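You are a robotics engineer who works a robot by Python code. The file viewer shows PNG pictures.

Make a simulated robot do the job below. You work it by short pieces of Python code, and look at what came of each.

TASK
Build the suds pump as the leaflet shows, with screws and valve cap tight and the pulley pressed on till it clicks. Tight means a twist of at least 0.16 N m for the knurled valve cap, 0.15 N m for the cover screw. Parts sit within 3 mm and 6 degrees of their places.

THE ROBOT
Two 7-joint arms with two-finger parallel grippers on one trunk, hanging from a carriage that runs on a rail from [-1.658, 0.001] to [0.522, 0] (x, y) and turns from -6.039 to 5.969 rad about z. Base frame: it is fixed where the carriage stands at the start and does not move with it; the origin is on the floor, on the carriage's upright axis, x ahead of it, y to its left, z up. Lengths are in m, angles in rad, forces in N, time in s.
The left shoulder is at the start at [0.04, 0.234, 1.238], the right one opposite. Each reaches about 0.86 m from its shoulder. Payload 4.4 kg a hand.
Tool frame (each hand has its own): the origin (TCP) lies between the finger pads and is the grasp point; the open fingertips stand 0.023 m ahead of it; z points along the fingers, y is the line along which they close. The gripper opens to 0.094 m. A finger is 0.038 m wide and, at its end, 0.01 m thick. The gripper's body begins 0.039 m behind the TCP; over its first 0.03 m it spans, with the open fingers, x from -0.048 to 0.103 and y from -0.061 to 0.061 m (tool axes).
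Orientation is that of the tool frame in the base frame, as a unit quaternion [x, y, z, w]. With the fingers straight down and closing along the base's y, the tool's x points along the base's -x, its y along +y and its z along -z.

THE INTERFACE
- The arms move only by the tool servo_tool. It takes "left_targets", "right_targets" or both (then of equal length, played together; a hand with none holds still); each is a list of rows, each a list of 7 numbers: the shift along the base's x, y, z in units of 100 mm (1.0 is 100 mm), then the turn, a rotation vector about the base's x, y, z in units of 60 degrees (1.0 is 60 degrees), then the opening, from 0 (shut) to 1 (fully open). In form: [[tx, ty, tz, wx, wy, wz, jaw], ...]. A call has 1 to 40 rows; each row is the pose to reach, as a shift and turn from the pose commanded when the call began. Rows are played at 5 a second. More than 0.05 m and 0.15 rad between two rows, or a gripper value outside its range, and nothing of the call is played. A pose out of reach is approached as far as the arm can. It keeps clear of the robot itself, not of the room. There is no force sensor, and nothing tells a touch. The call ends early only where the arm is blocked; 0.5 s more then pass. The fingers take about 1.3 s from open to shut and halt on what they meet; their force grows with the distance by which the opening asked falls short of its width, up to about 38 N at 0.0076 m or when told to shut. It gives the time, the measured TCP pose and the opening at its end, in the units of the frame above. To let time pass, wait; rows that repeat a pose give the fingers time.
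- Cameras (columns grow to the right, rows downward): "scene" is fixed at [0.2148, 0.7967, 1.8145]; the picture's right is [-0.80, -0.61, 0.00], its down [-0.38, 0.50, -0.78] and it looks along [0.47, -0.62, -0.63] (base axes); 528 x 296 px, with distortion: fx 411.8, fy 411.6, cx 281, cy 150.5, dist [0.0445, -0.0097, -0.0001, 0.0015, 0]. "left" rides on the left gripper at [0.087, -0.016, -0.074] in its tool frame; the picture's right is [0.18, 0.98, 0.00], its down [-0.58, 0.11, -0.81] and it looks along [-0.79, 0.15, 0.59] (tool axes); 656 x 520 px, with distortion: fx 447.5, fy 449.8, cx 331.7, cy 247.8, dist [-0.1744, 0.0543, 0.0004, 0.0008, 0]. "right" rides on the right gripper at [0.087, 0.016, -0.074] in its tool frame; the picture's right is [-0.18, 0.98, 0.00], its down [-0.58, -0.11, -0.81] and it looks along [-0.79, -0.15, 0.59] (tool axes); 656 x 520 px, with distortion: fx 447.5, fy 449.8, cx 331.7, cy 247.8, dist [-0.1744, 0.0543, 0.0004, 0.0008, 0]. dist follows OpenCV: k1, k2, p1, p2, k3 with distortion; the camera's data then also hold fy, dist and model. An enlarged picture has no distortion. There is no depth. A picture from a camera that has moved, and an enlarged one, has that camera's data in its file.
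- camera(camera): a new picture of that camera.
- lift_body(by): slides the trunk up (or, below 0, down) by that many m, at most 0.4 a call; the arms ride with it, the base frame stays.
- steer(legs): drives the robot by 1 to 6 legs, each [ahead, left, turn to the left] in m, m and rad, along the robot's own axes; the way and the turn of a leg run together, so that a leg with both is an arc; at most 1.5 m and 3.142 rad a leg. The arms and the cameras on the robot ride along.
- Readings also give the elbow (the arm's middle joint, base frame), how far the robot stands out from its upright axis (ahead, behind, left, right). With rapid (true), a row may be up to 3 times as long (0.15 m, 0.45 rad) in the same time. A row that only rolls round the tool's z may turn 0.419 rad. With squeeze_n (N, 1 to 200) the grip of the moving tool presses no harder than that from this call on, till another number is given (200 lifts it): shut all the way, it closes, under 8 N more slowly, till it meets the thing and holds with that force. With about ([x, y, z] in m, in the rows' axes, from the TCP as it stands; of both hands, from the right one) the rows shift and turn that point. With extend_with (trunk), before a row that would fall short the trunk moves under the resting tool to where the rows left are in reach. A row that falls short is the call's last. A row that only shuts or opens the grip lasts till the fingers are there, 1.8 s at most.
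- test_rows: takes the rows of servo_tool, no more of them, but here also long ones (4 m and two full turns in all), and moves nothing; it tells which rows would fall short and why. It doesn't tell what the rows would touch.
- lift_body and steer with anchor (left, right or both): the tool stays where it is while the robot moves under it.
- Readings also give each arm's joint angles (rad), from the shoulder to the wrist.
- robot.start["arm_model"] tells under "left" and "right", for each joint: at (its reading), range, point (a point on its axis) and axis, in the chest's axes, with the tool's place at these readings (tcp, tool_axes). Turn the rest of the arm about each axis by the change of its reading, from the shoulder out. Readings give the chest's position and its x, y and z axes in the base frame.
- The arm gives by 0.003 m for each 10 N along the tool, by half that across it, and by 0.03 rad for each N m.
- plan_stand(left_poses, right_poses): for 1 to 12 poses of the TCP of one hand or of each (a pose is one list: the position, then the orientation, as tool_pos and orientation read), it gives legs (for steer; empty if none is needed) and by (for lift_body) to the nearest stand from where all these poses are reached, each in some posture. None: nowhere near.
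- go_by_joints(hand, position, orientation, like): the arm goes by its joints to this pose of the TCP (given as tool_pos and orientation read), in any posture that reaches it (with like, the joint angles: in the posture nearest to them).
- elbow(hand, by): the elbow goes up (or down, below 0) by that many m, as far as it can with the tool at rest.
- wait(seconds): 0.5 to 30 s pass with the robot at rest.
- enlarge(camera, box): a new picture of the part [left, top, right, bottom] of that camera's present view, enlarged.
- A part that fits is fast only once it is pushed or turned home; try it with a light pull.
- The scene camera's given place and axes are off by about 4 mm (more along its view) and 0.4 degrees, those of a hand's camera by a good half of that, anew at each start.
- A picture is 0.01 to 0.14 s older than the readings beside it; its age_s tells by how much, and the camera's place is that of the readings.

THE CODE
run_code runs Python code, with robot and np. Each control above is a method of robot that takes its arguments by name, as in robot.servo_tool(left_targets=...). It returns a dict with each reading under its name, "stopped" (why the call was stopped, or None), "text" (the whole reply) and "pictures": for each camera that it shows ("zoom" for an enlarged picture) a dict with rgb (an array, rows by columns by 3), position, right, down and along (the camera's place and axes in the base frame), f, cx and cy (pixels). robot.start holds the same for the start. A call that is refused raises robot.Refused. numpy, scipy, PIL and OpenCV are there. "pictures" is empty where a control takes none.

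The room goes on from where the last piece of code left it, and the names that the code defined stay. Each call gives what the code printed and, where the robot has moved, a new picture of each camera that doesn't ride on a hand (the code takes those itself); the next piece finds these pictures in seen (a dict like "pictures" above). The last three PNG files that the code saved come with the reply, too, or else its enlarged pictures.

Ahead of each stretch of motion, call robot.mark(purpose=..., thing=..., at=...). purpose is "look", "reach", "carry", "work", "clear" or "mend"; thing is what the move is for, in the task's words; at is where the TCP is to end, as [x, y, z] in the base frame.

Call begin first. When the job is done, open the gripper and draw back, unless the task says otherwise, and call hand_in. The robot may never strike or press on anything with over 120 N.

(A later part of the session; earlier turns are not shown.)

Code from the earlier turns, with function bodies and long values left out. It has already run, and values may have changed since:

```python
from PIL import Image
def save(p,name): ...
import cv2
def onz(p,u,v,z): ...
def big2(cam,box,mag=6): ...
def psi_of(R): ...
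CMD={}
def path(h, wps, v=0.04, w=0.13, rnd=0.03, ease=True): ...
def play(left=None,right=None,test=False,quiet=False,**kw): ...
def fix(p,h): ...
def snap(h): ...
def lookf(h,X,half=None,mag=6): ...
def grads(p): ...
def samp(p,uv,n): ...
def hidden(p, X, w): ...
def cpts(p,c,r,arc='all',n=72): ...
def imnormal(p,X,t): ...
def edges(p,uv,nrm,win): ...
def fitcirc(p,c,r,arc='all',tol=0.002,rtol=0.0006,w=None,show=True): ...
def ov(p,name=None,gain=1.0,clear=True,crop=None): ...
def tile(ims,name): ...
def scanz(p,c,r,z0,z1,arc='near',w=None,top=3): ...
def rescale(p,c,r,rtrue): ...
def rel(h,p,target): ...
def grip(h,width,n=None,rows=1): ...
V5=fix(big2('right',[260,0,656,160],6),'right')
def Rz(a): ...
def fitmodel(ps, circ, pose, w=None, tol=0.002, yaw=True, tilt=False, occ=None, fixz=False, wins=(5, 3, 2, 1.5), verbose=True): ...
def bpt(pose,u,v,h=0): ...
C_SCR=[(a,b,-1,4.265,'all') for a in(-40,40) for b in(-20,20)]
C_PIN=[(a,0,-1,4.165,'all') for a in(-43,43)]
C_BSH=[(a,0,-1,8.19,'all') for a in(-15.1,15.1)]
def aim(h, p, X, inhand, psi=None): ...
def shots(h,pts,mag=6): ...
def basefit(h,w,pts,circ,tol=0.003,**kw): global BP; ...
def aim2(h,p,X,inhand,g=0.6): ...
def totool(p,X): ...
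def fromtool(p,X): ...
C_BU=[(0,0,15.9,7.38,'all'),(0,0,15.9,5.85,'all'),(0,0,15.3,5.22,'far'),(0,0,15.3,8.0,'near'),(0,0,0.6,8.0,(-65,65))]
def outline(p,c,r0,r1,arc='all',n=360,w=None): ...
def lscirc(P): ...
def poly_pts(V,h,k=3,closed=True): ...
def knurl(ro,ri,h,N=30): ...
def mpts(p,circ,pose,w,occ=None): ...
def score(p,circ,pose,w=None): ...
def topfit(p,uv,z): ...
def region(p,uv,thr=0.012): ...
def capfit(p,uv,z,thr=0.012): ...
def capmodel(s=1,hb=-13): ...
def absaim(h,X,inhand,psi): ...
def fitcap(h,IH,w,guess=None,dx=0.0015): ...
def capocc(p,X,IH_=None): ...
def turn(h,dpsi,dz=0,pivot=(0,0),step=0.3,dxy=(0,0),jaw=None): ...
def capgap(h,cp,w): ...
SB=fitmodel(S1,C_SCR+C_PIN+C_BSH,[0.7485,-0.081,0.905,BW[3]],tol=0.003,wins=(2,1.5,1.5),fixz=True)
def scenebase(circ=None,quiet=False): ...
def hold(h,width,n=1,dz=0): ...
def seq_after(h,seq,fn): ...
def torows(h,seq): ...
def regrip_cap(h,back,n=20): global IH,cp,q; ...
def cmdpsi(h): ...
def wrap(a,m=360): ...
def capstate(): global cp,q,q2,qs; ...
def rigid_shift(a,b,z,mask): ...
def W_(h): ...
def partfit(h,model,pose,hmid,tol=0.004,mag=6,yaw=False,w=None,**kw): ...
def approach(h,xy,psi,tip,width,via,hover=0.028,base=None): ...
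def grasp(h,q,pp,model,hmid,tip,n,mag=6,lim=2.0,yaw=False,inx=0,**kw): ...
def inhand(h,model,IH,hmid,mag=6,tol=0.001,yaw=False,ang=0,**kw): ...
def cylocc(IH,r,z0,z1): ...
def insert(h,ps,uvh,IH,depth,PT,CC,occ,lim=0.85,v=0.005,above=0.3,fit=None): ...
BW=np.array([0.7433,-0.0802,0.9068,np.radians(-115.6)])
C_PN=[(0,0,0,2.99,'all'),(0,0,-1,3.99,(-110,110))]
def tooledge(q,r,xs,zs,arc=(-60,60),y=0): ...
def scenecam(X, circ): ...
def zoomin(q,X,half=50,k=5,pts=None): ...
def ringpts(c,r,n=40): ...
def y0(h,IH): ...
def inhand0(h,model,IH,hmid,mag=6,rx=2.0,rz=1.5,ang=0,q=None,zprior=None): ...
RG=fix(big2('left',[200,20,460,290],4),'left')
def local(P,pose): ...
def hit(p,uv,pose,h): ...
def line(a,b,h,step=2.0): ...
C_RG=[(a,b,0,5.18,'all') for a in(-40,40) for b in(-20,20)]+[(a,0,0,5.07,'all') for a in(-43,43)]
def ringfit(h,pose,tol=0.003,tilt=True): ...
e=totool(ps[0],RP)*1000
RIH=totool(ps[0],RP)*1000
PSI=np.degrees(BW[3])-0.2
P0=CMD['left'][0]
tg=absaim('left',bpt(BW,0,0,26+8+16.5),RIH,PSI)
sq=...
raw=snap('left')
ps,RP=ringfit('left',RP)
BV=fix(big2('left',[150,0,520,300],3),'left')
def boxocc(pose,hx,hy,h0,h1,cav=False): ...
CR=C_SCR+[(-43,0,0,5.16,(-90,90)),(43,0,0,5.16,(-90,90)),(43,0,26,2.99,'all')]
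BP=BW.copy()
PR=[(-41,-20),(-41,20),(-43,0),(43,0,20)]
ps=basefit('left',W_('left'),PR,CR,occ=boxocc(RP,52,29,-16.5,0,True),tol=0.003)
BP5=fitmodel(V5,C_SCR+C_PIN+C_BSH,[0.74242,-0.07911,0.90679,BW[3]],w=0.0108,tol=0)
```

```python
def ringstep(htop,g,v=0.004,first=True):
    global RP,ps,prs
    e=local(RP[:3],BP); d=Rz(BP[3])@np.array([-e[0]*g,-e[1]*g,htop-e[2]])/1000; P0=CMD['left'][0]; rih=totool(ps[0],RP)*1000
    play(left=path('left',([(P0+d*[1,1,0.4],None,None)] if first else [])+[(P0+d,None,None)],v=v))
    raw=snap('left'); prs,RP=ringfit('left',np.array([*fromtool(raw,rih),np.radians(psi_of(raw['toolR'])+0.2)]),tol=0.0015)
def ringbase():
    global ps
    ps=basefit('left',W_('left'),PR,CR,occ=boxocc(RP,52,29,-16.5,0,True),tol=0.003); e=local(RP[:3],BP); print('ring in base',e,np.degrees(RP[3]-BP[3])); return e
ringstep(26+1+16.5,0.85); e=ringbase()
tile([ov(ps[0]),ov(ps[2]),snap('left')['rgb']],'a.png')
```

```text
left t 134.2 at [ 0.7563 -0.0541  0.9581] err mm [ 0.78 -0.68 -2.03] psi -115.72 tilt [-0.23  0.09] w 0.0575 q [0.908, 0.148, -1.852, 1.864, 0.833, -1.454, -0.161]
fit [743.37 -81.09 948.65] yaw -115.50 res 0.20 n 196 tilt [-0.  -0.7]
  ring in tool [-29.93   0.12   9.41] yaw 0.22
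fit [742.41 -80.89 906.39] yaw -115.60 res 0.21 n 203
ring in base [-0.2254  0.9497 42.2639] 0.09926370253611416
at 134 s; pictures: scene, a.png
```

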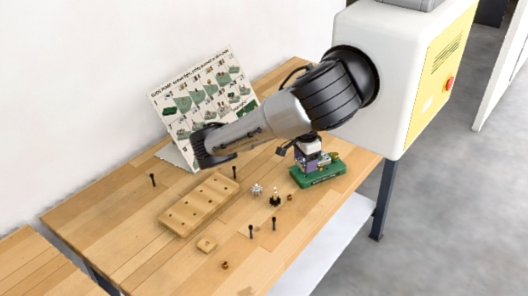

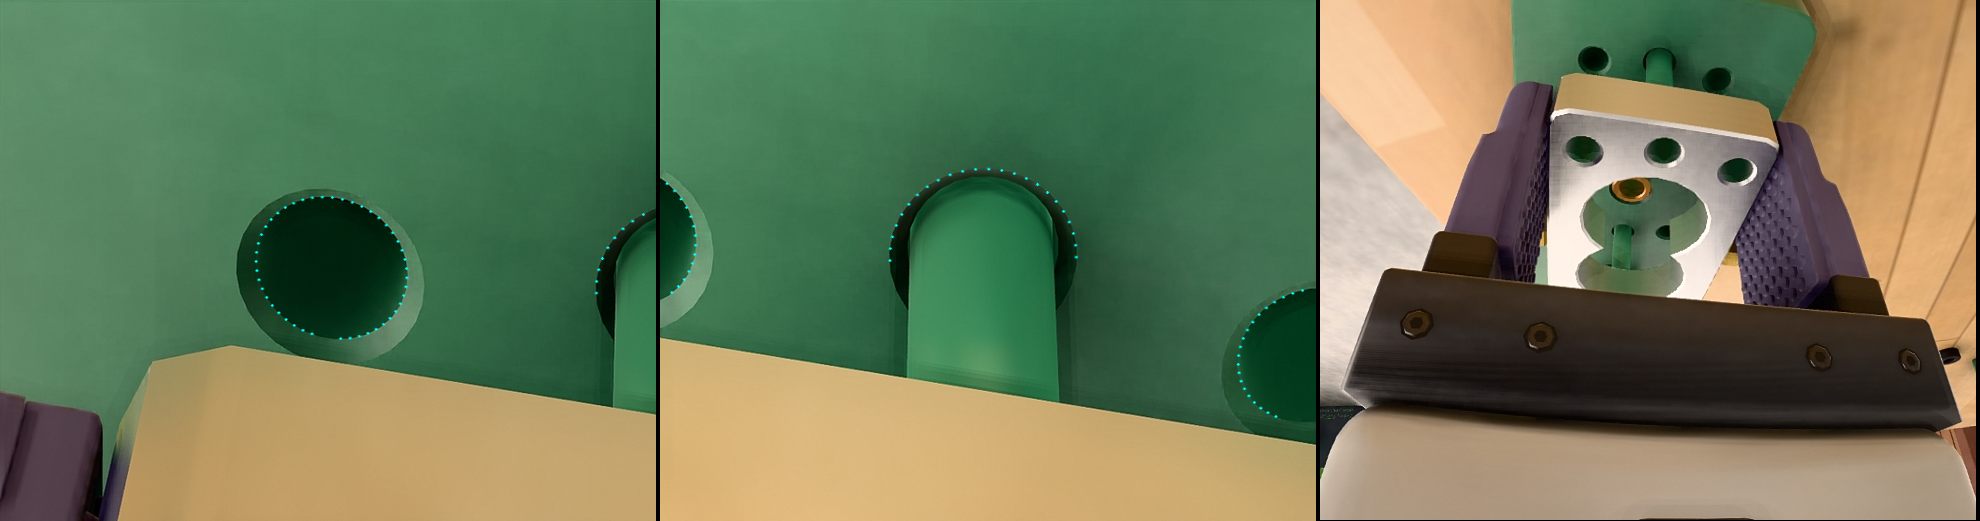

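```python
CR=C_SCR[:2]+[(-43,0,0,5.16,(-90,90)),line((-60,-45),(-20,-45),0),line((-60,45),(-20,45),0),line((-68,-35),(-68,35),0)]
PR=[(-43,-24),(-43,24),(-50,0),(-50,-44),(-50,44),(-66,20),(-66,-20)]
ringstep(33,0.6); e=ringbase()
tile([ov(ps[0]),ov(ps[-1]),snap('left')['rgb']],'a.png')
```

```text
left t 135.3 at [ 0.7554 -0.054   0.9503] err mm [ 0.51 -0.68 -0.52] psi -115.68 tilt [-0.23  0.12] w 0.0575 q [0.895, 0.147, -1.861, 1.845, 0.82, -1.44, -0.166]
fit [742.52 -80.98 940.89] yaw -115.48 res 0.21 n 196 tilt [ 0.01 -0.72]
  ring in tool [-29.94   0.11   9.41] yaw 0.20
fit [742.78 -80.29 907.09] yaw -115.56 res 0.15 n 144
ring in base [ 0.7312  0.0713 33.801 ] 0.07885331063066842
at 135 s; pictures: scene, a.png
```

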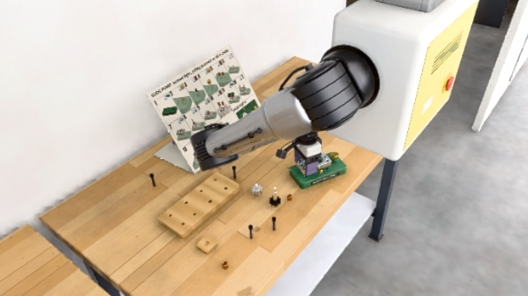

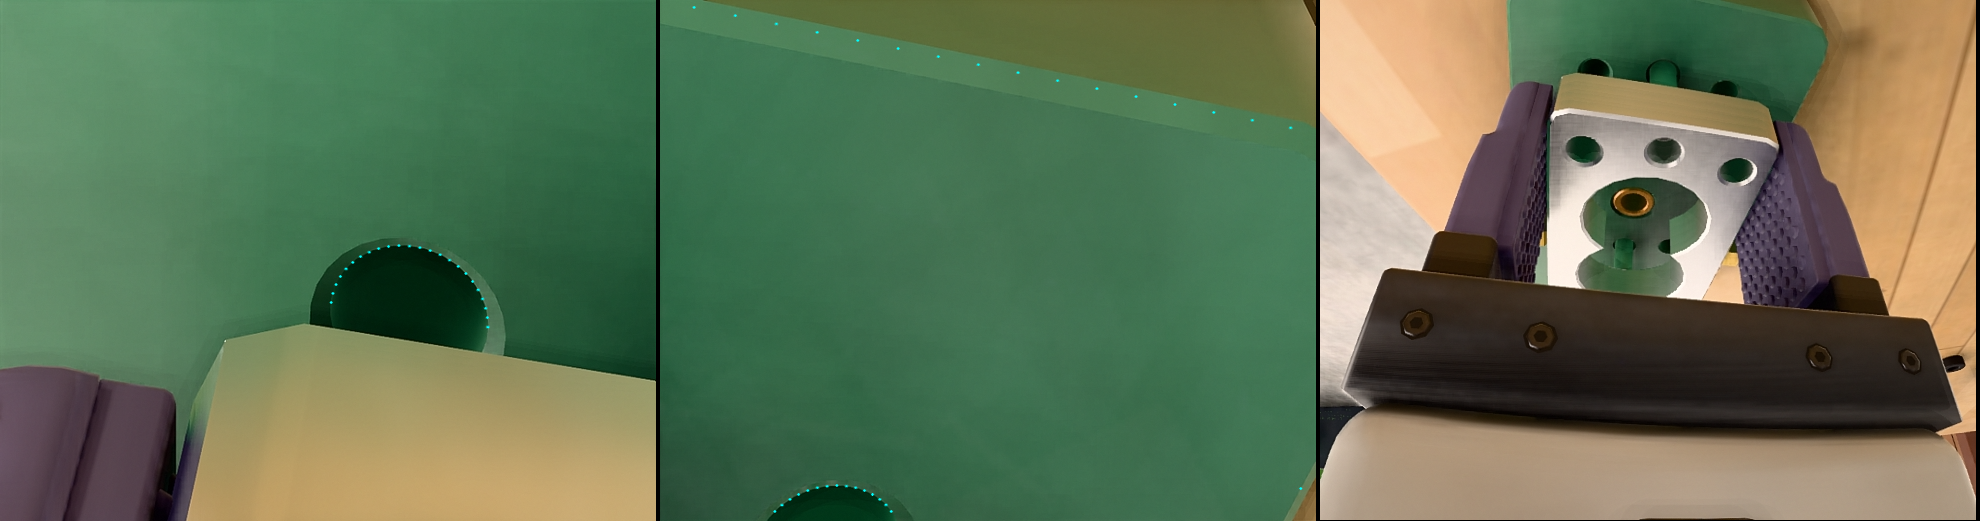

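```python
C_OUT=[line((-58,-45),(98,-45),0),line((-58,45),(98,45),0),line((-67,-35),(-67,35),0),line((108,-35),(108,35),0)]
ringstep(16.2,0.5,v=0.007)
CR=C_OUT[:3]+[(15.1,0,-0.1,5.85,'all')]; PR=[(-50,-44),(-50,44),(-66,20),(-66,-20),(15,0)]
e=ringbase()
tile([ov(ps[0]),ov(ps[-2]),snap('left')['rgb']],'a.png')
```

```text
left t 136.4 at [ 0.7558 -0.0545  0.9327] err mm [ 0.74 -1.51 -0.56] psi -115.67 tilt [-0.12  0.05] w 0.0575 q [0.874, 0.145, -1.874, 1.803, 0.798, -1.407, -0.182]
fit [742.95 -81.51 923.35] yaw -115.40 res 0.20 n 196 tilt [-0.11 -0.46]
  ring in tool [-29.94   0.15   9.32] yaw 0.27
fit [743.47 -81.49 906.94] yaw -115.62 res 0.17 n 103
ring in base [ 0.2404 -0.4687 16.4082] 0.22188462544776366
at 136 s; pictures: scene, a.png
```

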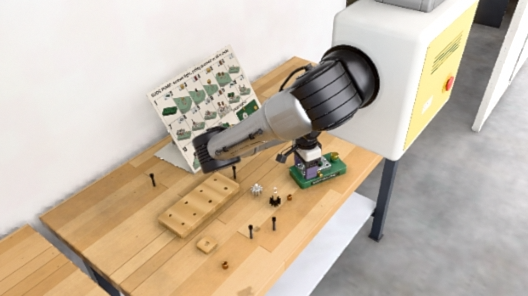

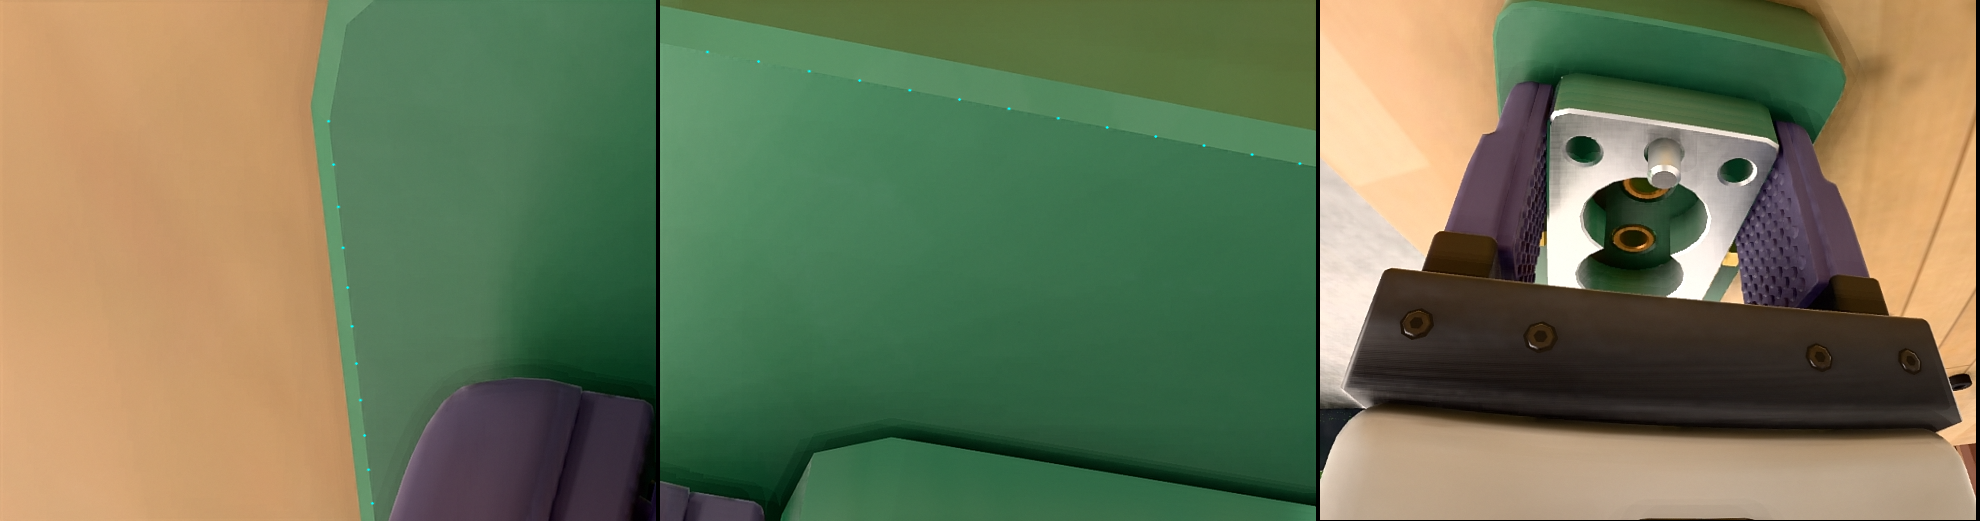

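```python
robot.mark(purpose='clear',thing='pump ring',at=[0.756,-0.054,0.98])
r=grip('left',0.070)
C_RG0=[(a,b,0,5.18,'all') for a in(-40,40) for b in(-20,20)]; C_RG=C_RG0+[(a,0,0,5.07,(-80,80)) for a in(-43,43)]+[line((-51.2,-23),(-51.2,23),0),line((-45,-28.2),(0,-28.2),0),line((-45,28.2),(0,28.2),0)]
prs,RP=ringfit('left',RP,tol=0.002); e=ringbase(); a=[ov(prs[0]),ov(prs[1])]
assert e[2]<17
robot.mark(purpose='reach',thing='drive gear',at=[0.759,0.106,0.95])
P0=CMD['left'][0]
r=approach('left',(0.760,0.1055),-26,49,0.030,[(P0+[0,0,0.04],None,None),((0.757,0.0,1.015),-75,0.05)],hover=0.04)
G1=lookf('left',[[0.76,0.1055,0.89],[0.76,0.1055,0.955]],half=50); save(G1,'b.png'); tile(a+[snap('left')['rgb']],'a.png')
```

```text
left t 137.2 at [ 0.7556 -0.0545  0.9326] err mm [ 0.59 -1.6  -0.59] psi -115.68 tilt [-0.07  0.06] w 0.0695 q [0.874, 0.145, -1.876, 1.803, 0.798, -1.408, -0.182]
fit [742.82 -81.45 923.54] yaw -115.45 res 0.17 n 202 tilt [-0.05  0.  ]
  ring in tool [-29.81   0.12   9.08] yaw 0.23
fit [743.38 -81.42 907.03] yaw -115.57 res 0.19 n 95
ring in base [ 0.2711 -0.4926 16.5117] 0.11847945590804487
left t 141.0 at [0.7584 0.1052 0.99  ] err mm [-0.25 -0.94 -1.19] psi -25.78 tilt [ 0.2  -0.02] w 0.0296 q [0.623, 0.635, -1.491, 2.222, 0.665, -1.621, 1.08]
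at 141 s; pictures: scene, b.png, a.png
```

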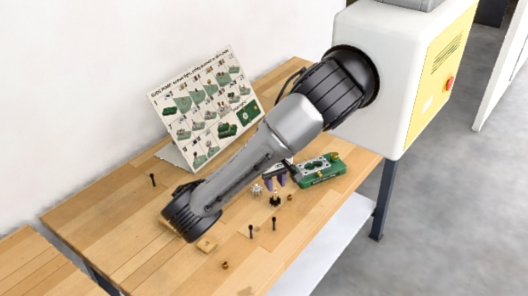

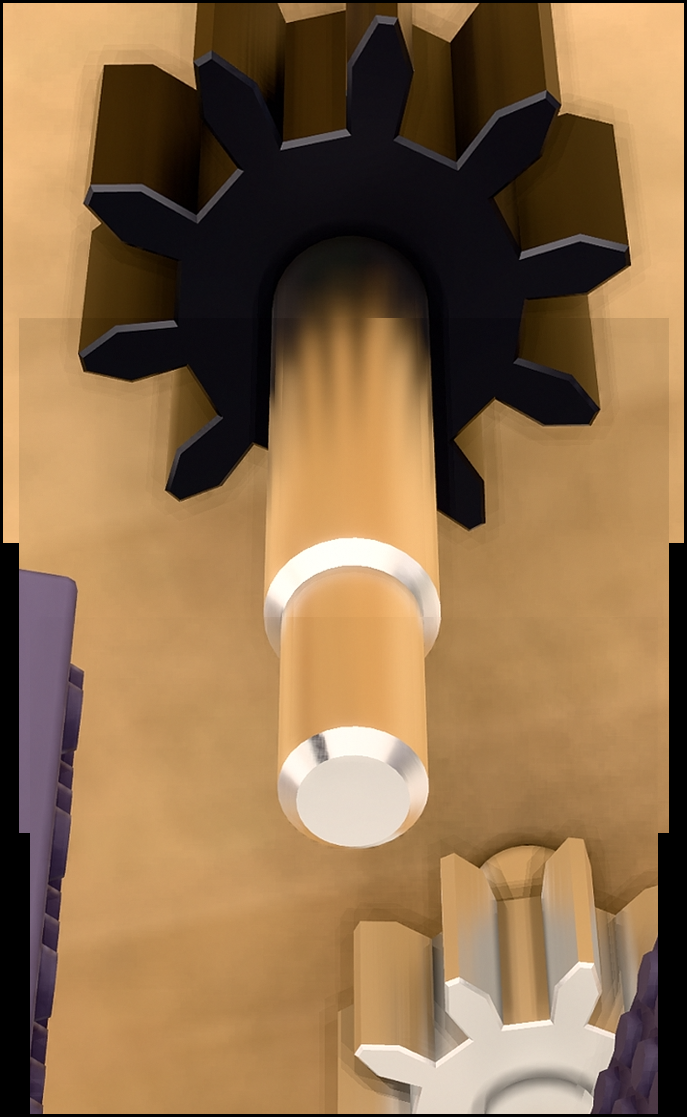

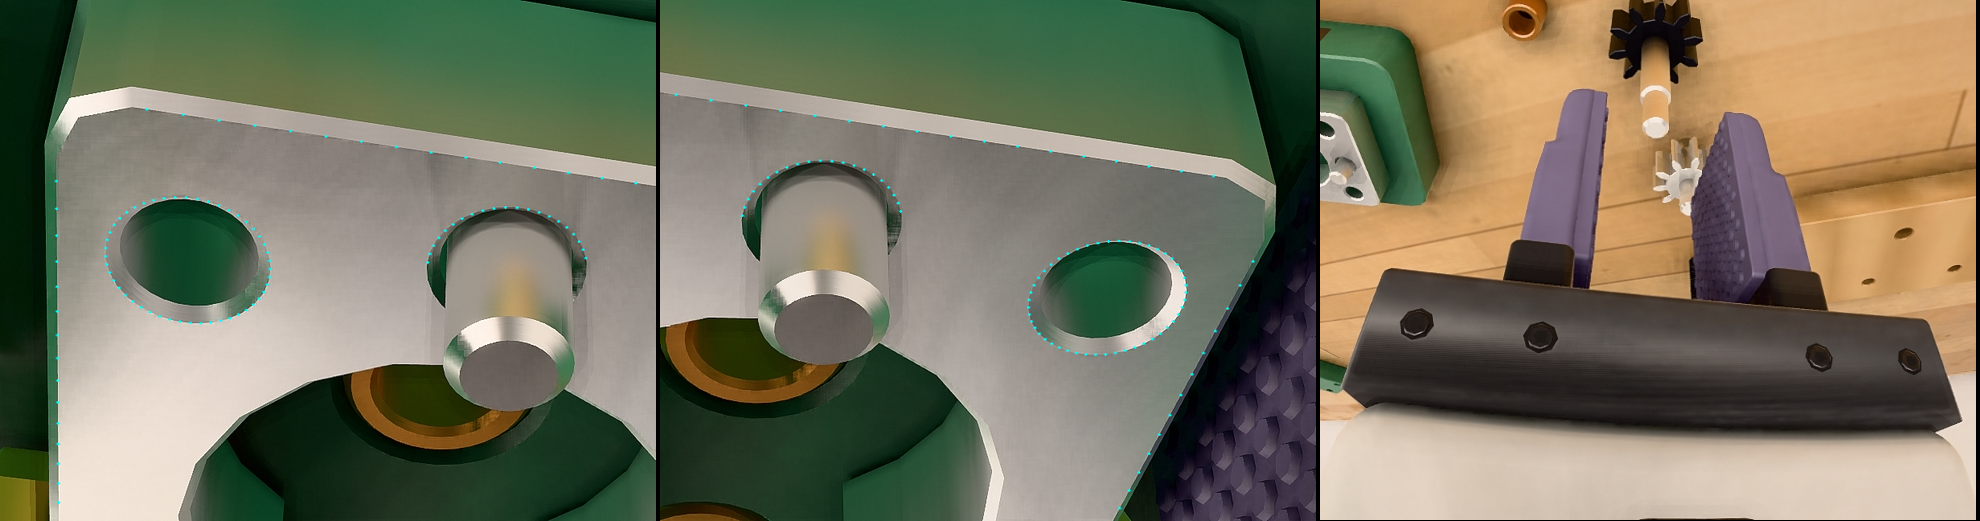

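```python
c=onz(G1,353,801,0.955); gp=fitmodel(G1,C_PN,[*c,0],tol=0.0005,yaw=False); print(totool(G1,gp)*1000)
print('shoulder',[(round((z-gp[2])*1000,2),s) for z,s in scanz(G1,gp,0.00499,gp[2]-0.022,gp[2]-0.01,(-100,100))])
tips=[(387,20),(551,99),(626,254),(594,413),(478,525),(174,495),(84,360),(90,197),(206,60)]
def tipfit(p,tips,gp,z):
    P=np.array([onz(p,*t,z) for t in tips]); x,sd=lscirc(P); return P,x,sd
for z in(0.905,0.906,0.907,0.908):
    P,x,sd=tipfit(G1,tips,gp,z); print(z,(x[:2]-gp[:2])*1000,x[2]*1000,sd*1000)
P,x,sd=tipfit(G1,tips,gp,0.9065); ang=np.angle(np.exp(10j*np.arctan2(P[:,1]-x[1],P[:,0]-x[0])).sum())/10; print(np.degrees(ang))
def polar(uv,p=G1,z=0.9065):
    X=onz(p,*uv,z); d=X[:2]-x[:2]; a=wrap(np.degrees(np.arctan2(d[1],d[0])-ang),36); r=np.hypot(*d)*1000; return round(r*np.cos(np.radians(a)),2),round(r*np.sin(np.radians(a)),2)
for uv in[(379,22),(396,23),(352,66),(410,71),(350,135),(395,141),(283,150),(457,171),(465,515),(485,522),(484,479),(455,438)]: print(uv,polar(uv))
rawb=snap('left'); qb=lookf('left',onz(rawb,204,18,0.89),mag=5); c=onz(rawb,202,22,0.8945); BB=fitmodel(qb,C_BU[:4],[c[0],c[1],0.8785,0],tol=0.002,yaw=False)
tile([ov(G1),ov(qb)],'a.png')
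```

```text
fit [756.56 106.11 958.54] yaw 0.00 res 0.12 n 81
[ 2.1342  0.0346 31.4636]
shoulder [(np.float64(-16.04), 0.451), (np.float64(-13.4), 0.205), (np.float64(-17.38), 0.161)]
0.905 [ 2.9    -0.6191] 18.258211498796857 0.039258664481640504
0.906 [ 2.3621 -0.4809] 18.14398728057138 0.03901306044704727
0.907 [ 1.8241 -0.3428] 18.029763053225693 0.03876745654092092
0.908 [ 1.2862 -0.2047] 17.915538919328558 0.038521852639799105
14.465125489146994
(379, 22) (np.float64(17.97), np.float64(0.4))
(396, 23) (np.float64(18.02), np.float64(-0.62))
(352, 66) (np.float64(15.29), np.float64(1.71))
(410, 71) (np.float64(15.38), np.float64(-1.82))
(350, 135) (np.float64(11.2), np.float64(1.35))
(395, 141) (np.float64(11.14), np.float64(-1.46))
(283, 150) (np.float64(11.12), np.float64(-1.43))
(457, 171) (np.float64(11.14), np.float64(1.23))
(465, 515) (np.float64(16.98), np.float64(-0.34))
(485, 522) (np.float64(18.16), np.float64(0.63))
(484, 479) (np.float64(15.15), np.float64(2.08))
(455, 438) (np.float64(11.42), np.float64(1.76))
fit [739.39  55.82 878.92] yaw -0.00 res 0.14 n 182
at 141 s; pictures: a.png
```

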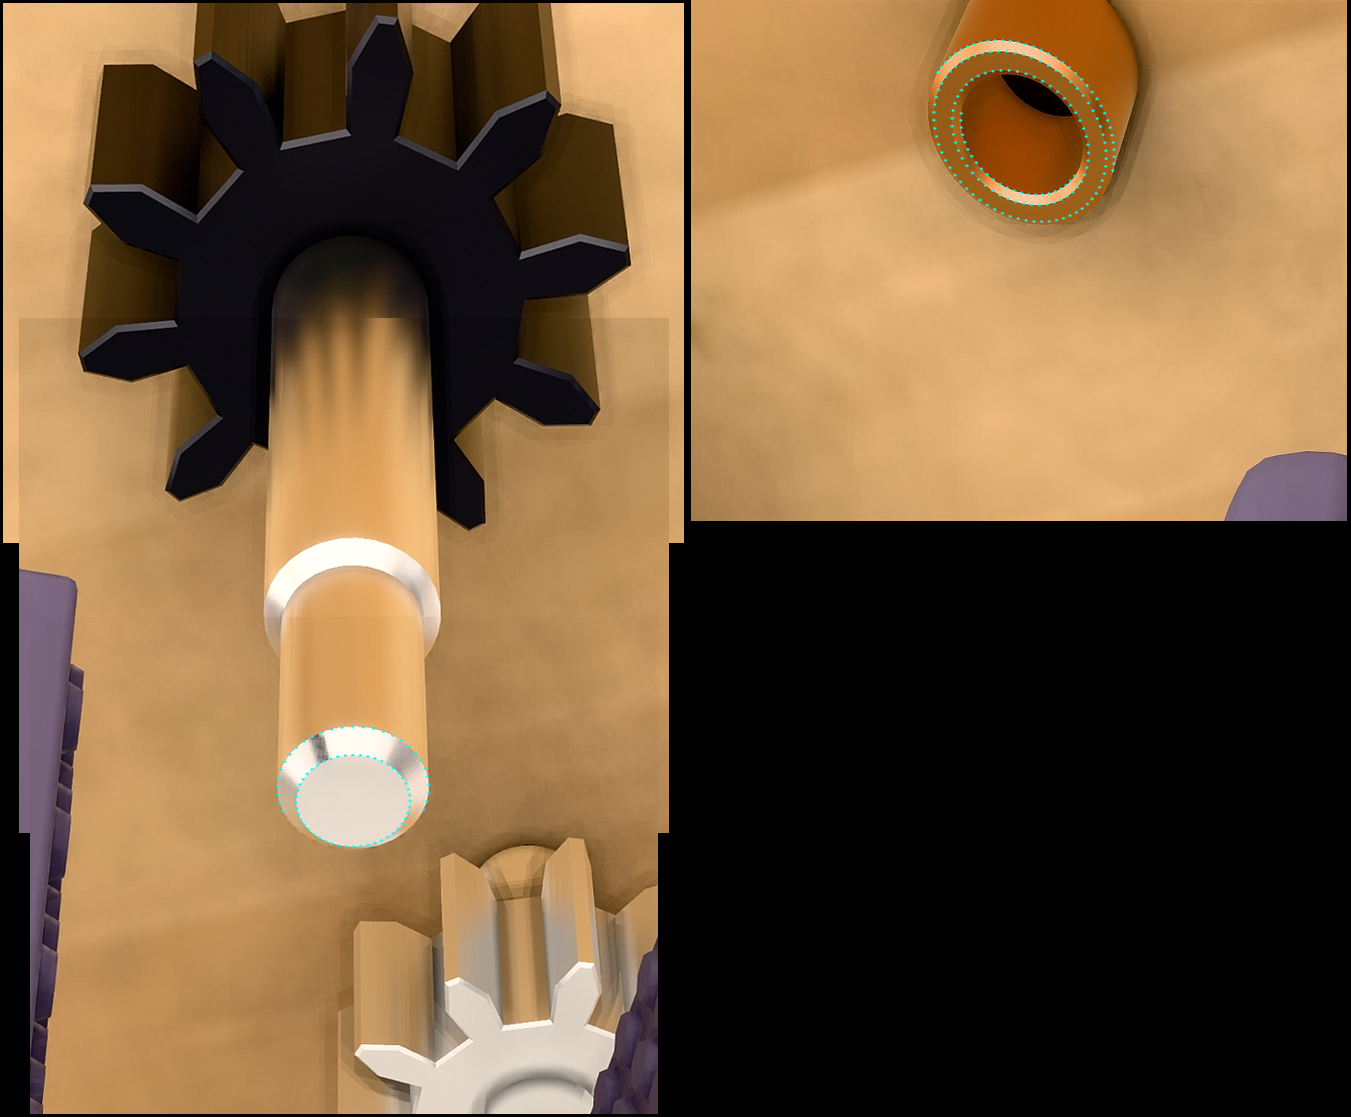

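```python
def gearpoly(h,s=0.0):
    V=[]
    for k in range(10):
        R=Rz(np.radians(36*k))[:2,:2]
        V+=[R@np.array(v) for v in((10.9+s,-1.35-s),(14.95,-1.75-s),(17.62+s,-0.5-s*.7),(17.62+s,0.5+s*.7),(14.95,1.75+s),(10.9+s,1.35+s))]
    return poly_pts(V,h,2)
def gmodel(h): return [(*gearpoly(h),'all')]
def shaftocc(pose,r,h0,h1):
    def f(p,X):
        c=local(p['position'],pose); Y=local(X,pose); hid=np.zeros(len(X),bool)
        for z in np.arange(h0,h1+.01,1.0):
            s=(z-c[2])/(Y[:,2]-c[2]); Z=c+(Y-c)*s[:,None]; hid|=(np.hypot(Z[:,0],Z[:,1])<r+.3)&(s<0.995)&(s>0)
        return hid
    return f
gt=np.array([gp[0],gp[1],gp[2]-0.048,ang]); gt=fitmodel(G1,gmodel(0),gt,tol=0.0004,occ=shaftocc(gt,5,0,32),wins=(3,2,1.5)); print((gt[:3]-gp[:3])*1000); a=ov(G1)[:600]
C_SH=C_PN+[(0,0,-16,4.99,(-100,100))]
tg=aim('left',G1,gp[:3],[0,0,-5]); P0=CMD['left'][0]
play(left=path('left',[((tg[0],tg[1],P0[2]-0.012),None,None),(tg,None,0.024)],v=0.016))
q,gp=partfit('left',C_SH,gp,-6,tol=0.003,mag=5); e=totool(q,gp)*1000; b=ov(q)
assert abs(e[0])<2 and abs(e[1])<2
r=grip('left',0,25)
IH,q=inhand0('left',C_SH,[e[0],0,e[2]],-6,mag=5)
q2=lookf('left',fromtool(q,IH+[0,0,48]),mag=3); gt=np.array([*fromtool(q2,IH+[0,0,48]),gt[3]]); gt=fitmodel(q2,gmodel(0),gt,w=W_('left'),tol=0.001,occ=shaftocc(gt,5,0,32),wins=(3,2,1.5)); print(totool(q2,gt)*1000)
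tile([a,ov(q),ov(q2,gain=1.5)],'a.png')
```

```text
fit [756.55 106.23 910.7 ] yaw 14.26 res 0.37 n 108
[ -0.0083   0.1201 -47.843 ]
left t 142.3 at [0.7561 0.1076 0.9538] err mm [-0.72  0.54 -0.95] psi -25.79 tilt [0.33 0.01] w 0.0237 q [0.581, 0.63, -1.515, 2.138, 0.609, -1.545, 1.049]
fit [756.73 106.83 957.4 ] yaw 0.00 res 0.20 n 107
  in tool [-0.92 -0.4  -3.61] score 0.57
left t 143.7 at [0.7561 0.1076 0.9538] err mm [-0.71  0.55 -0.93] psi -25.79 tilt [0.33 0.01] w 0.0091 q [0.581, 0.63, -1.515, 2.138, 0.609, -1.545, 1.049]
  in hand [-0.27  0.   -4.07] score 0.52
fit [756.8  107.2  909.44] yaw 14.50 res 0.30 n 57
[-0.5586 -0.1729 44.3582]
at 144 s; pictures: scene
```

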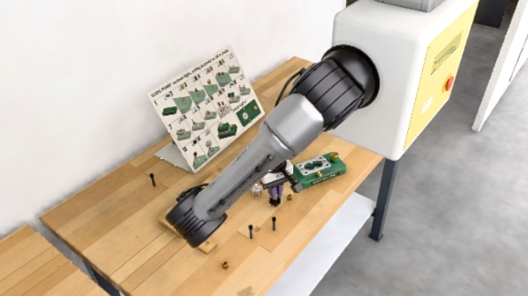

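View /workdir/runs/start0/a.png

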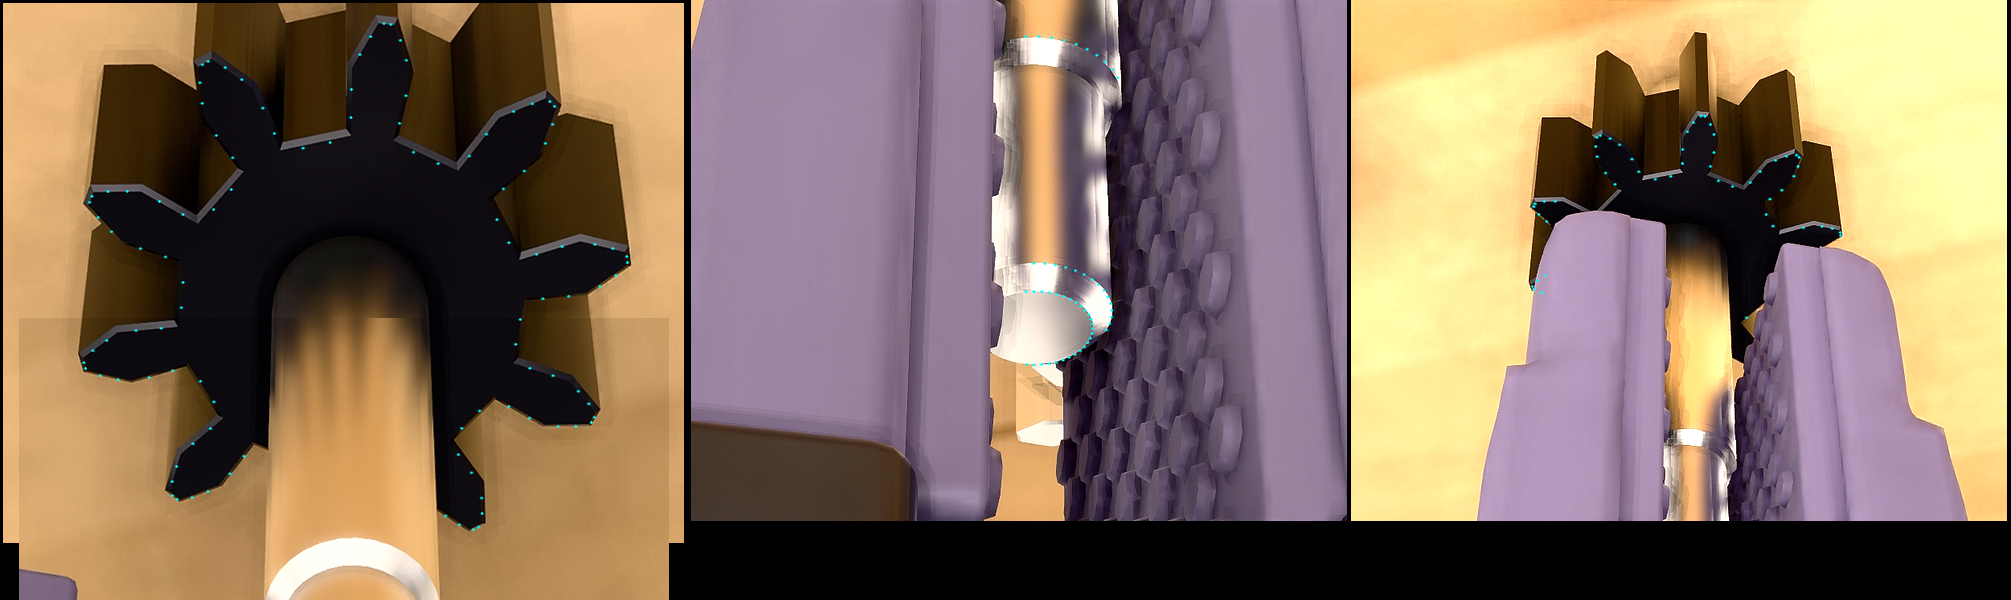

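```python
def tile(ims,name):
    H=max(i.shape[0] for i in ims); im=np.hstack([np.pad(i,((0,H-i.shape[0]),(0,4),(0,0))) for i in ims])
    if im.shape[1]>1800: im=cv2.resize(im,None,fx=1800/im.shape[1],fy=1800/im.shape[1],interpolation=cv2.INTER_AREA)
    Image.fromarray(im).save(name)
GA=wrap(np.degrees(gt[3])-psi_of(q2['toolR']),36)   # tooth angle in the tool
IHg=IH+[0.3,0,48]; IHs=np.array([0.15,0,IH[2]+79.5])
BW=np.array([0.7431,-0.0806,0.9069,np.radians(-115.6)])
PSI=-26+wrap(np.degrees(BW[3])+18-(-26+GA),36); print(GA,PSI)
robot.mark(purpose='carry',thing='drive gear',at=[0.750,-0.067,0.967])
P0=CMD['left'][0]; tg=absaim('left',bpt(BW,-15.1,0,14),IHs,PSI)
r=play(left=path('left',[(P0+[0,0,0.078],None,None),(tg+[0,0.008,0.035],PSI,None),(tg,PSI,None)]))
raw=snap('left'); save(raw,'l.png')
```

```text
4.290290830883755 -29.890290830883743
left t 145.9 at [ 0.7499 -0.0683  0.9962] err mm [ 1.55 -1.84 -0.85] psi -29.90 tilt [-0.23  0.16] w 0.0091 q [0.705, 0.141, -1.587, 1.929, 0.717, -1.726, 1.204]
at 146 s; pictures: scene, l.png
```

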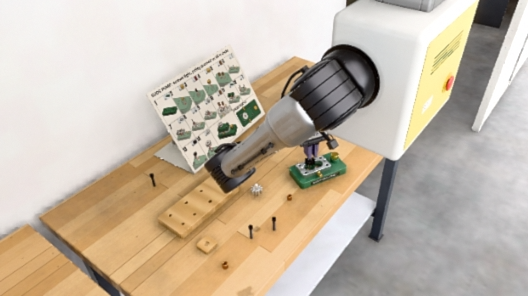

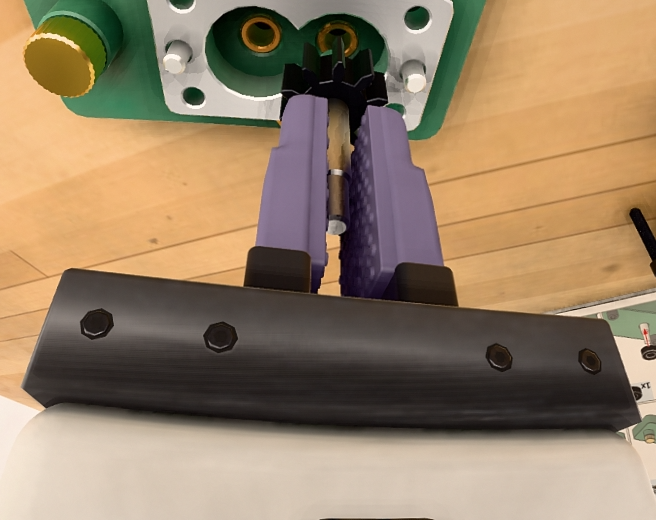

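```python
def orocc(*fs): return lambda p,X: np.any([f(p,X) for f in fs],0)
def ringpose(): return np.array([*bpt(BP,RO[0],RO[1],16.5),BP[3]+np.radians(RO[2])])
RO=np.array([0.27,-0.49,0.12])
CG=[(a,0,-0.15,rr,'all') for a in(-15.1,15.1) for rr in(5.85,7.38)]+[(a,0,26,2.99,'all') for a in(-43,43)]+[(a,0,25,3.99,(-100,100)) for a in(-43,43)]+[(84,0,15,14.0,(-60,60))]
PG=[(15,0),(-15,0),(43,0,24),(-43,0,24),(84,0,15)]
def gocc(): return orocc(cylocc(IHg+[0,0,16],18,0,16),cylocc(IHg,5,0,48),cylocc(IHs,5,0,16),boxocc(ringpose(),52,29,-16.5,0,True))
BP=BW.copy(); ps=basefit('left',W_('left'),PG,CG,occ=gocc(),tol=0.004); print(totool(ps[0],bpt(BP,-15.1,0,0))*1000)
prs=shots('left',[bpt(BP,a,b,16.5) for a in(-40,40) for b in(-20,20)]); RP=fitmodel(prs,C_RG0,ringpose(),w=W_('left'),tol=0.001,occ=cylocc(IHg+[0,0,16],18,0,16)); print('ring in base',local(RP[:3],BP),np.degrees(RP[3]-BP[3]))
IH,q=inhand0('left',C_SH,IH,-6,mag=5)
q2=lookf('left',fromtool(q,IHg+[0,0,4]),mag=4); gt=np.array([*fromtool(q2,IHg),np.radians(psi_of(q2['toolR'])+GA)]); gt=fitmodel(q2,gmodel(0),gt,w=W_('left'),tol=0.001,occ=shaftocc(gt,5,0,32),wins=(3,2,1.5)); print(totool(q2,gt)*1000,y0('left',totool(q2,gt)*1000))
qs=lookf('scene',bpt(SB,-15,0,20))
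tile([ov(ps[0]),ov(ps[1]),ov(q2,gain=1.5)],'a.png'); save(qs,'b.png')
```

```text
fit [744.31 -80.54 906.05] yaw -115.55 res 0.32 n 358
[-0.5514  1.6148 90.1232]
fit [743.77 -80.38 922.94] yaw -115.48 res 0.14 n 146
ring in base [ 0.0846 -0.5584 16.8889] 0.07114253469804173
  in hand [-0.29  0.   -4.02] score 0.52
fit [749.65 -68.34 952.81] yaw -25.44 res 0.24 n 56
[-0.0181 -0.1791 43.3658] [-0.9526  0.     44.6544]
at 146 s; pictures: a.png, b.png
```

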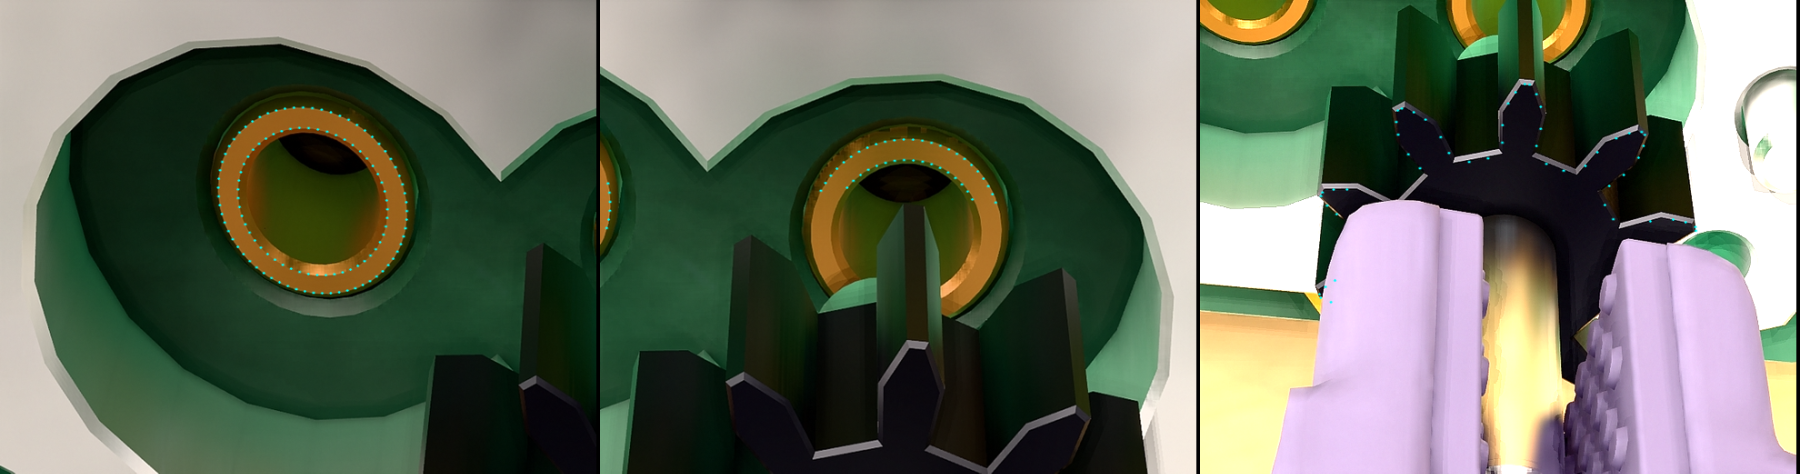

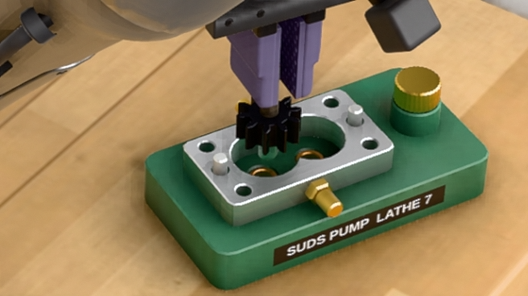

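```python
IHs=np.array([-0.4,0,75.4]); IHg=np.array([-0.4,0,44.0])
C_RGa=C_RG0+[(a,0,0,5.07,(-80,80)) for a in(-43,43)]
def viaring(h,occ,tol=0.003,circ=None):
    global BP,RP
    prs=shots(h,[bpt(BP,a,b,16.5) for a in(-41,41) for b in(-14,14)],mag=5); RP=fitmodel(prs,circ or C_RGa,ringpose(),w=W_(h),tol=tol,occ=occ)
    y=RP[3]-np.radians(RO[2]); BP=np.array([*(RP[:3]-Rz(y)@np.array([RO[0],RO[1],16.5])/1000),y]); return prs
gf=lambda: viaring('left',orocc(cylocc(IHg+[0,0,16],18,0,16),shaftocc(np.array([*bpt(BP,43,0,0),0]),4,16.5,26),shaftocc(np.array([*bpt(BP,-43,0,0),0]),4,16.5,26)))
prs=gf()
ps,e=insert('left',prs,(-15.0,-0.2,1.0),IHs,15.8,None,None,None,lim=0.6,above=0.9,fit=gf,v=0.004)
IH2,q=inhand0('left',C_SH,IH,-6,mag=5)
q2=lookf('left',fromtool(q,IHg),mag=3); qs=lookf('scene',bpt(SB,-15,0,20))
tile([q2['rgb'],qs['rgb'],ov(ps[0])],'a.png')
```

```text
fit [743.77 -80.37 922.94] yaw -115.48 res 0.14 n 263
fit [743.41 -80.47 922.27] yaw -115.41 res 0.18 n 232
  at mouth, error [-0.41 -1.84  0.14]
fit [743.54 -80.83 924.15] yaw -115.47 res 0.15 n 232
  at mouth, error [0.13 0.58 0.98]
left t 149.2 at [ 0.7496 -0.0681  0.9669] err mm [ 0.94 -2.08 -1.7 ] psi -29.96 tilt [-0.17 -0.03] w 0.0091 q [0.677, 0.15, -1.611, 1.866, 0.677, -1.66, 1.171]
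fit [742.86 -81.81 922.77] yaw -115.80 res 0.16 n 220
  inserted, error [  0.03   0.18 -15.8 ] wanted -15.8
  in hand [-0.65  0.   -3.73] score 0.53
at 149 s; pictures: scene, a.png
```

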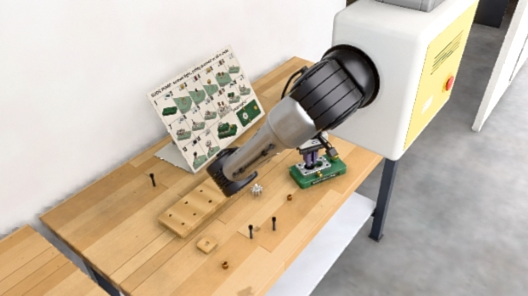

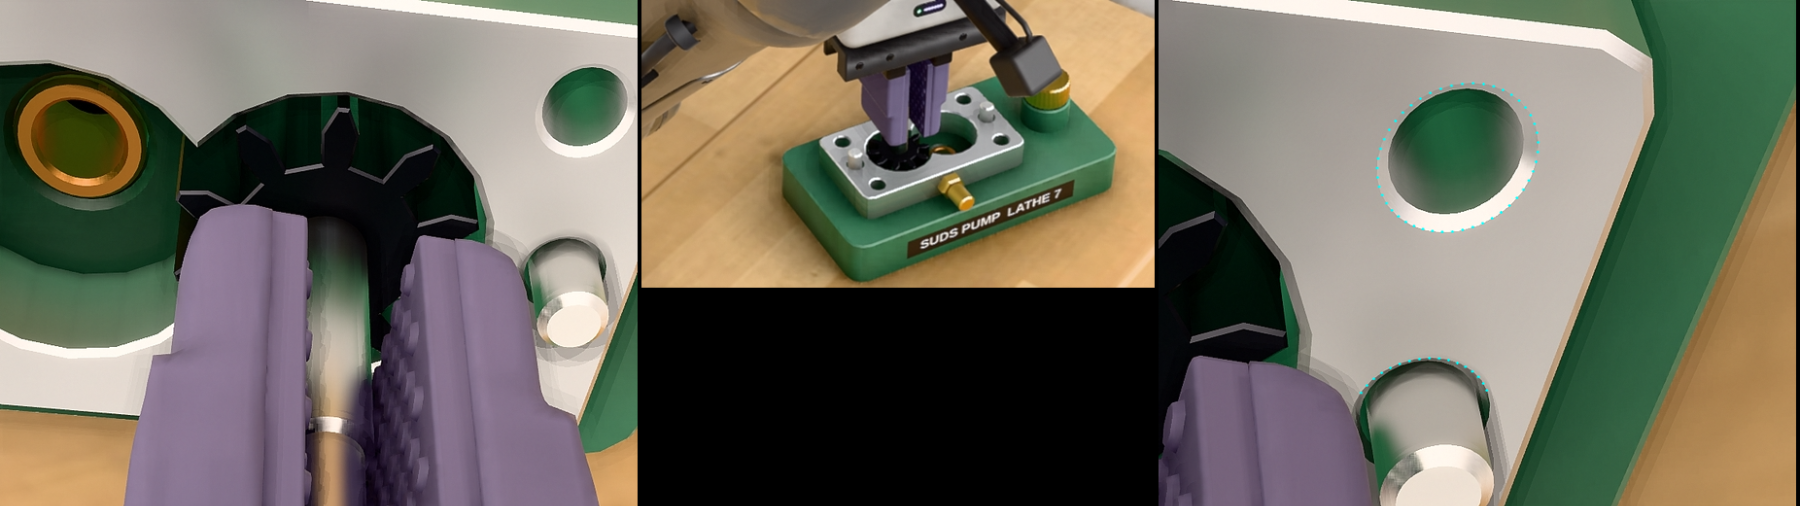

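```python
robot.mark(purpose='clear',thing='drive gear',at=[0.750,-0.067,1.03])
r=grip('left',0.024)
prs=viaring('left',None); 
q2=lookf('left',bpt(BP,-15.1,0,16),mag=3); g0=np.array([*bpt(BP,-15.1,0,16),np.radians(psi_of(q2['toolR'])+GA)]); gd=fitmodel(q2,gmodel(0),g0,w=W_('left'),tol=0.001,occ=shaftocc(g0,5,0,48),wins=(3,2,1.5))
DA=wrap(np.degrees(gd[3]-BP[3])-18,36)+18; print('drive gear in base',local(gd[:3],BP),'tooth angle',DA); a=ov(q2,gain=1.5)
q,sp=partfit('left',C_SH,[*bpt(BP,-15.1,0,64),0],-6,tol=0.001,mag=5); print(local(sp[:3],BP))
# idler's tooth angle from the earlier picture
rawg=None
it=np.array([onz(G1,*uv,0.9105) for uv in((456,982),(587,967),(358,1053))]); print(it)
robot.mark(purpose='reach',thing='idler gear',at=[0.835,0.104,0.935])
P0=CMD['left'][0]
r=approach('left',(0.8345,0.1035),45,34,0.024,[(P0+[0,0,0.055],None,None),((0.79,0.02,1.02),10,None)],hover=0.035)
I1=lookf('left',[0.8345,0.1035,0.912],mag=3); tile([a,I1['rgb'],snap('left')['rgb']],'a.png')
```

```text
left t 150.0 at [ 0.7496 -0.0681  0.9668] err mm [ 0.94 -2.08 -1.79] psi -29.96 tilt [-0.16 -0.03] w 0.0238 q [0.677, 0.15, -1.611, 1.866, 0.677, -1.66, 1.171]
fit [742.88 -81.74 922.85] yaw -115.81 res 0.15 n 214
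fit [749.76 -68.27 922.26] yaw -25.94 res 0.50 n 82
drive gear in base [-14.8498  -0.1963  15.9061] tooth angle 17.988295462100837
fit [749.71 -68.34 970.25] yaw 0.00 res 0.16 n 107
  in tool [-0.23 -0.11 -3.47] score 0.53
[-14.7659  -0.2004  63.901 ]
[[0.8142 0.0999 0.9105]
 [0.8154 0.1106 0.9105]
 [0.8199 0.0901 0.9105]]
left t 153.3 at [0.8332 0.1026 0.9706] err mm [ 0.11 -1.5  -0.61] psi 45.04 tilt [-0.08  0.05] w 0.0238 q [0.461, 0.536, -1.15, 2.0, 0.641, -1.679, 1.986]
at 153 s; pictures: scene, a.png
```

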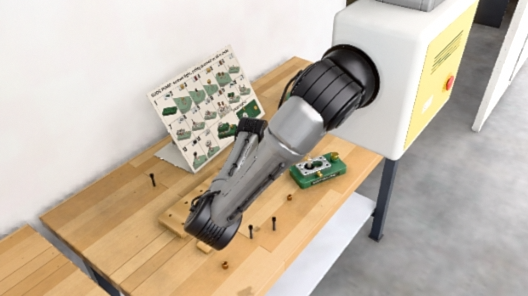

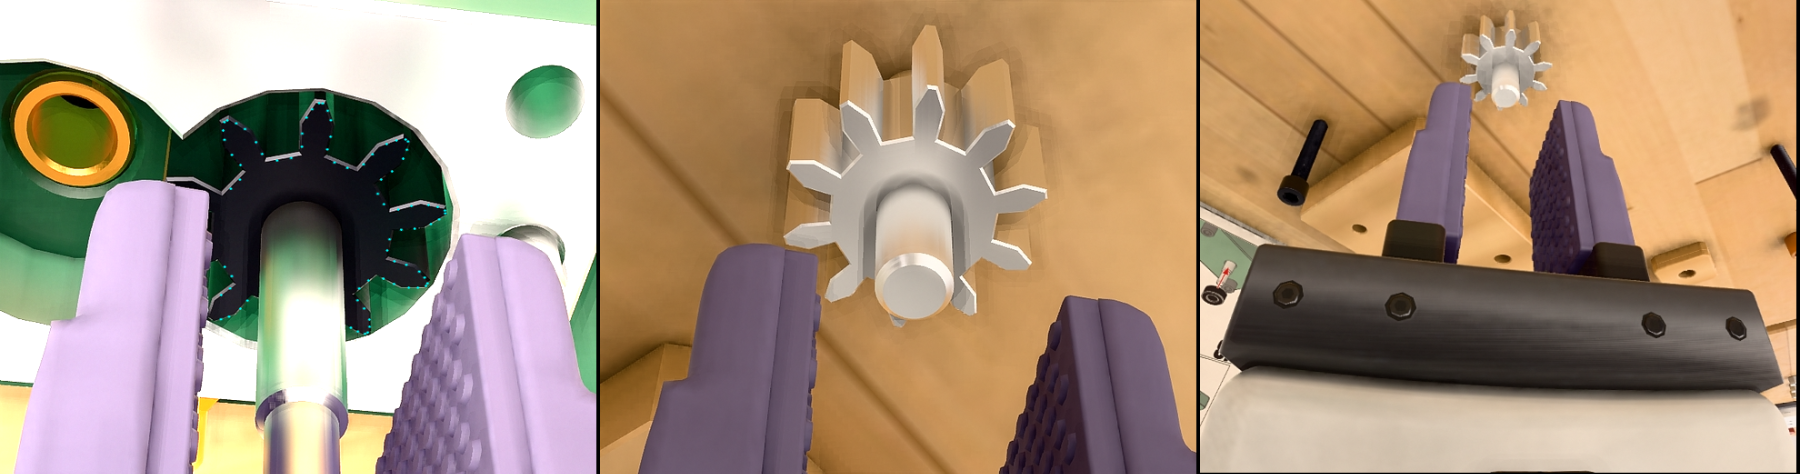

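```python
I1=lookf('left',[0.8345,0.1035,0.912],half=62,mag=5); raw=snap('left')
c=onz(raw,334,69,0.910); res=[]
for a in np.radians(np.arange(0,36,3)):
    g0=np.array([*c,a]); g=fitmodel(I1,gmodel(0),g0,w=W_('left'),tol=0.002,occ=shaftocc(g0,5,0,14),wins=(3,2,1.5),verbose=False); res.append((score(I1,gmodel(0),g,W_('left')),g))
I1['_ov']=[]; g0=max(res,key=lambda a:a[0])[1]; ig=fitmodel(I1,gmodel(0),g0,w=W_('left'),tol=0,occ=shaftocc(g0,5,0,14),wins=(2,1.5))
print('stub top',[(round((z-ig[2])*1000,2),s) for z,s in scanz(I1,ig,0.00399,ig[2]+0.008,ig[2]+0.02,'all')],[(round((z-ig[2])*1000,2),s) for z,s in scanz(I1,ig,0.00499,ig[2]+0.008,ig[2]+0.02,(-100,100))])
print(totool(I1,ig)*1000,wrap(np.degrees(ig[3])-psi_of(I1['toolR']),36))
ov(I1,'a.png')
```

```text
fit [828.92  98.2  911.93] yaw 33.01 res 0.33 n 99
stub top [(np.float64(19.82), 0.15), (np.float64(15.64), 0.086), (np.float64(17.06), 0.085)] [(np.float64(8.06), 0.253), (np.float64(8.12), 0.253), (np.float64(19.86), 0.134)]
[ 6.1163 -0.1733 58.6636] -12.025400220835273
at 153 s; pictures: a.png
```

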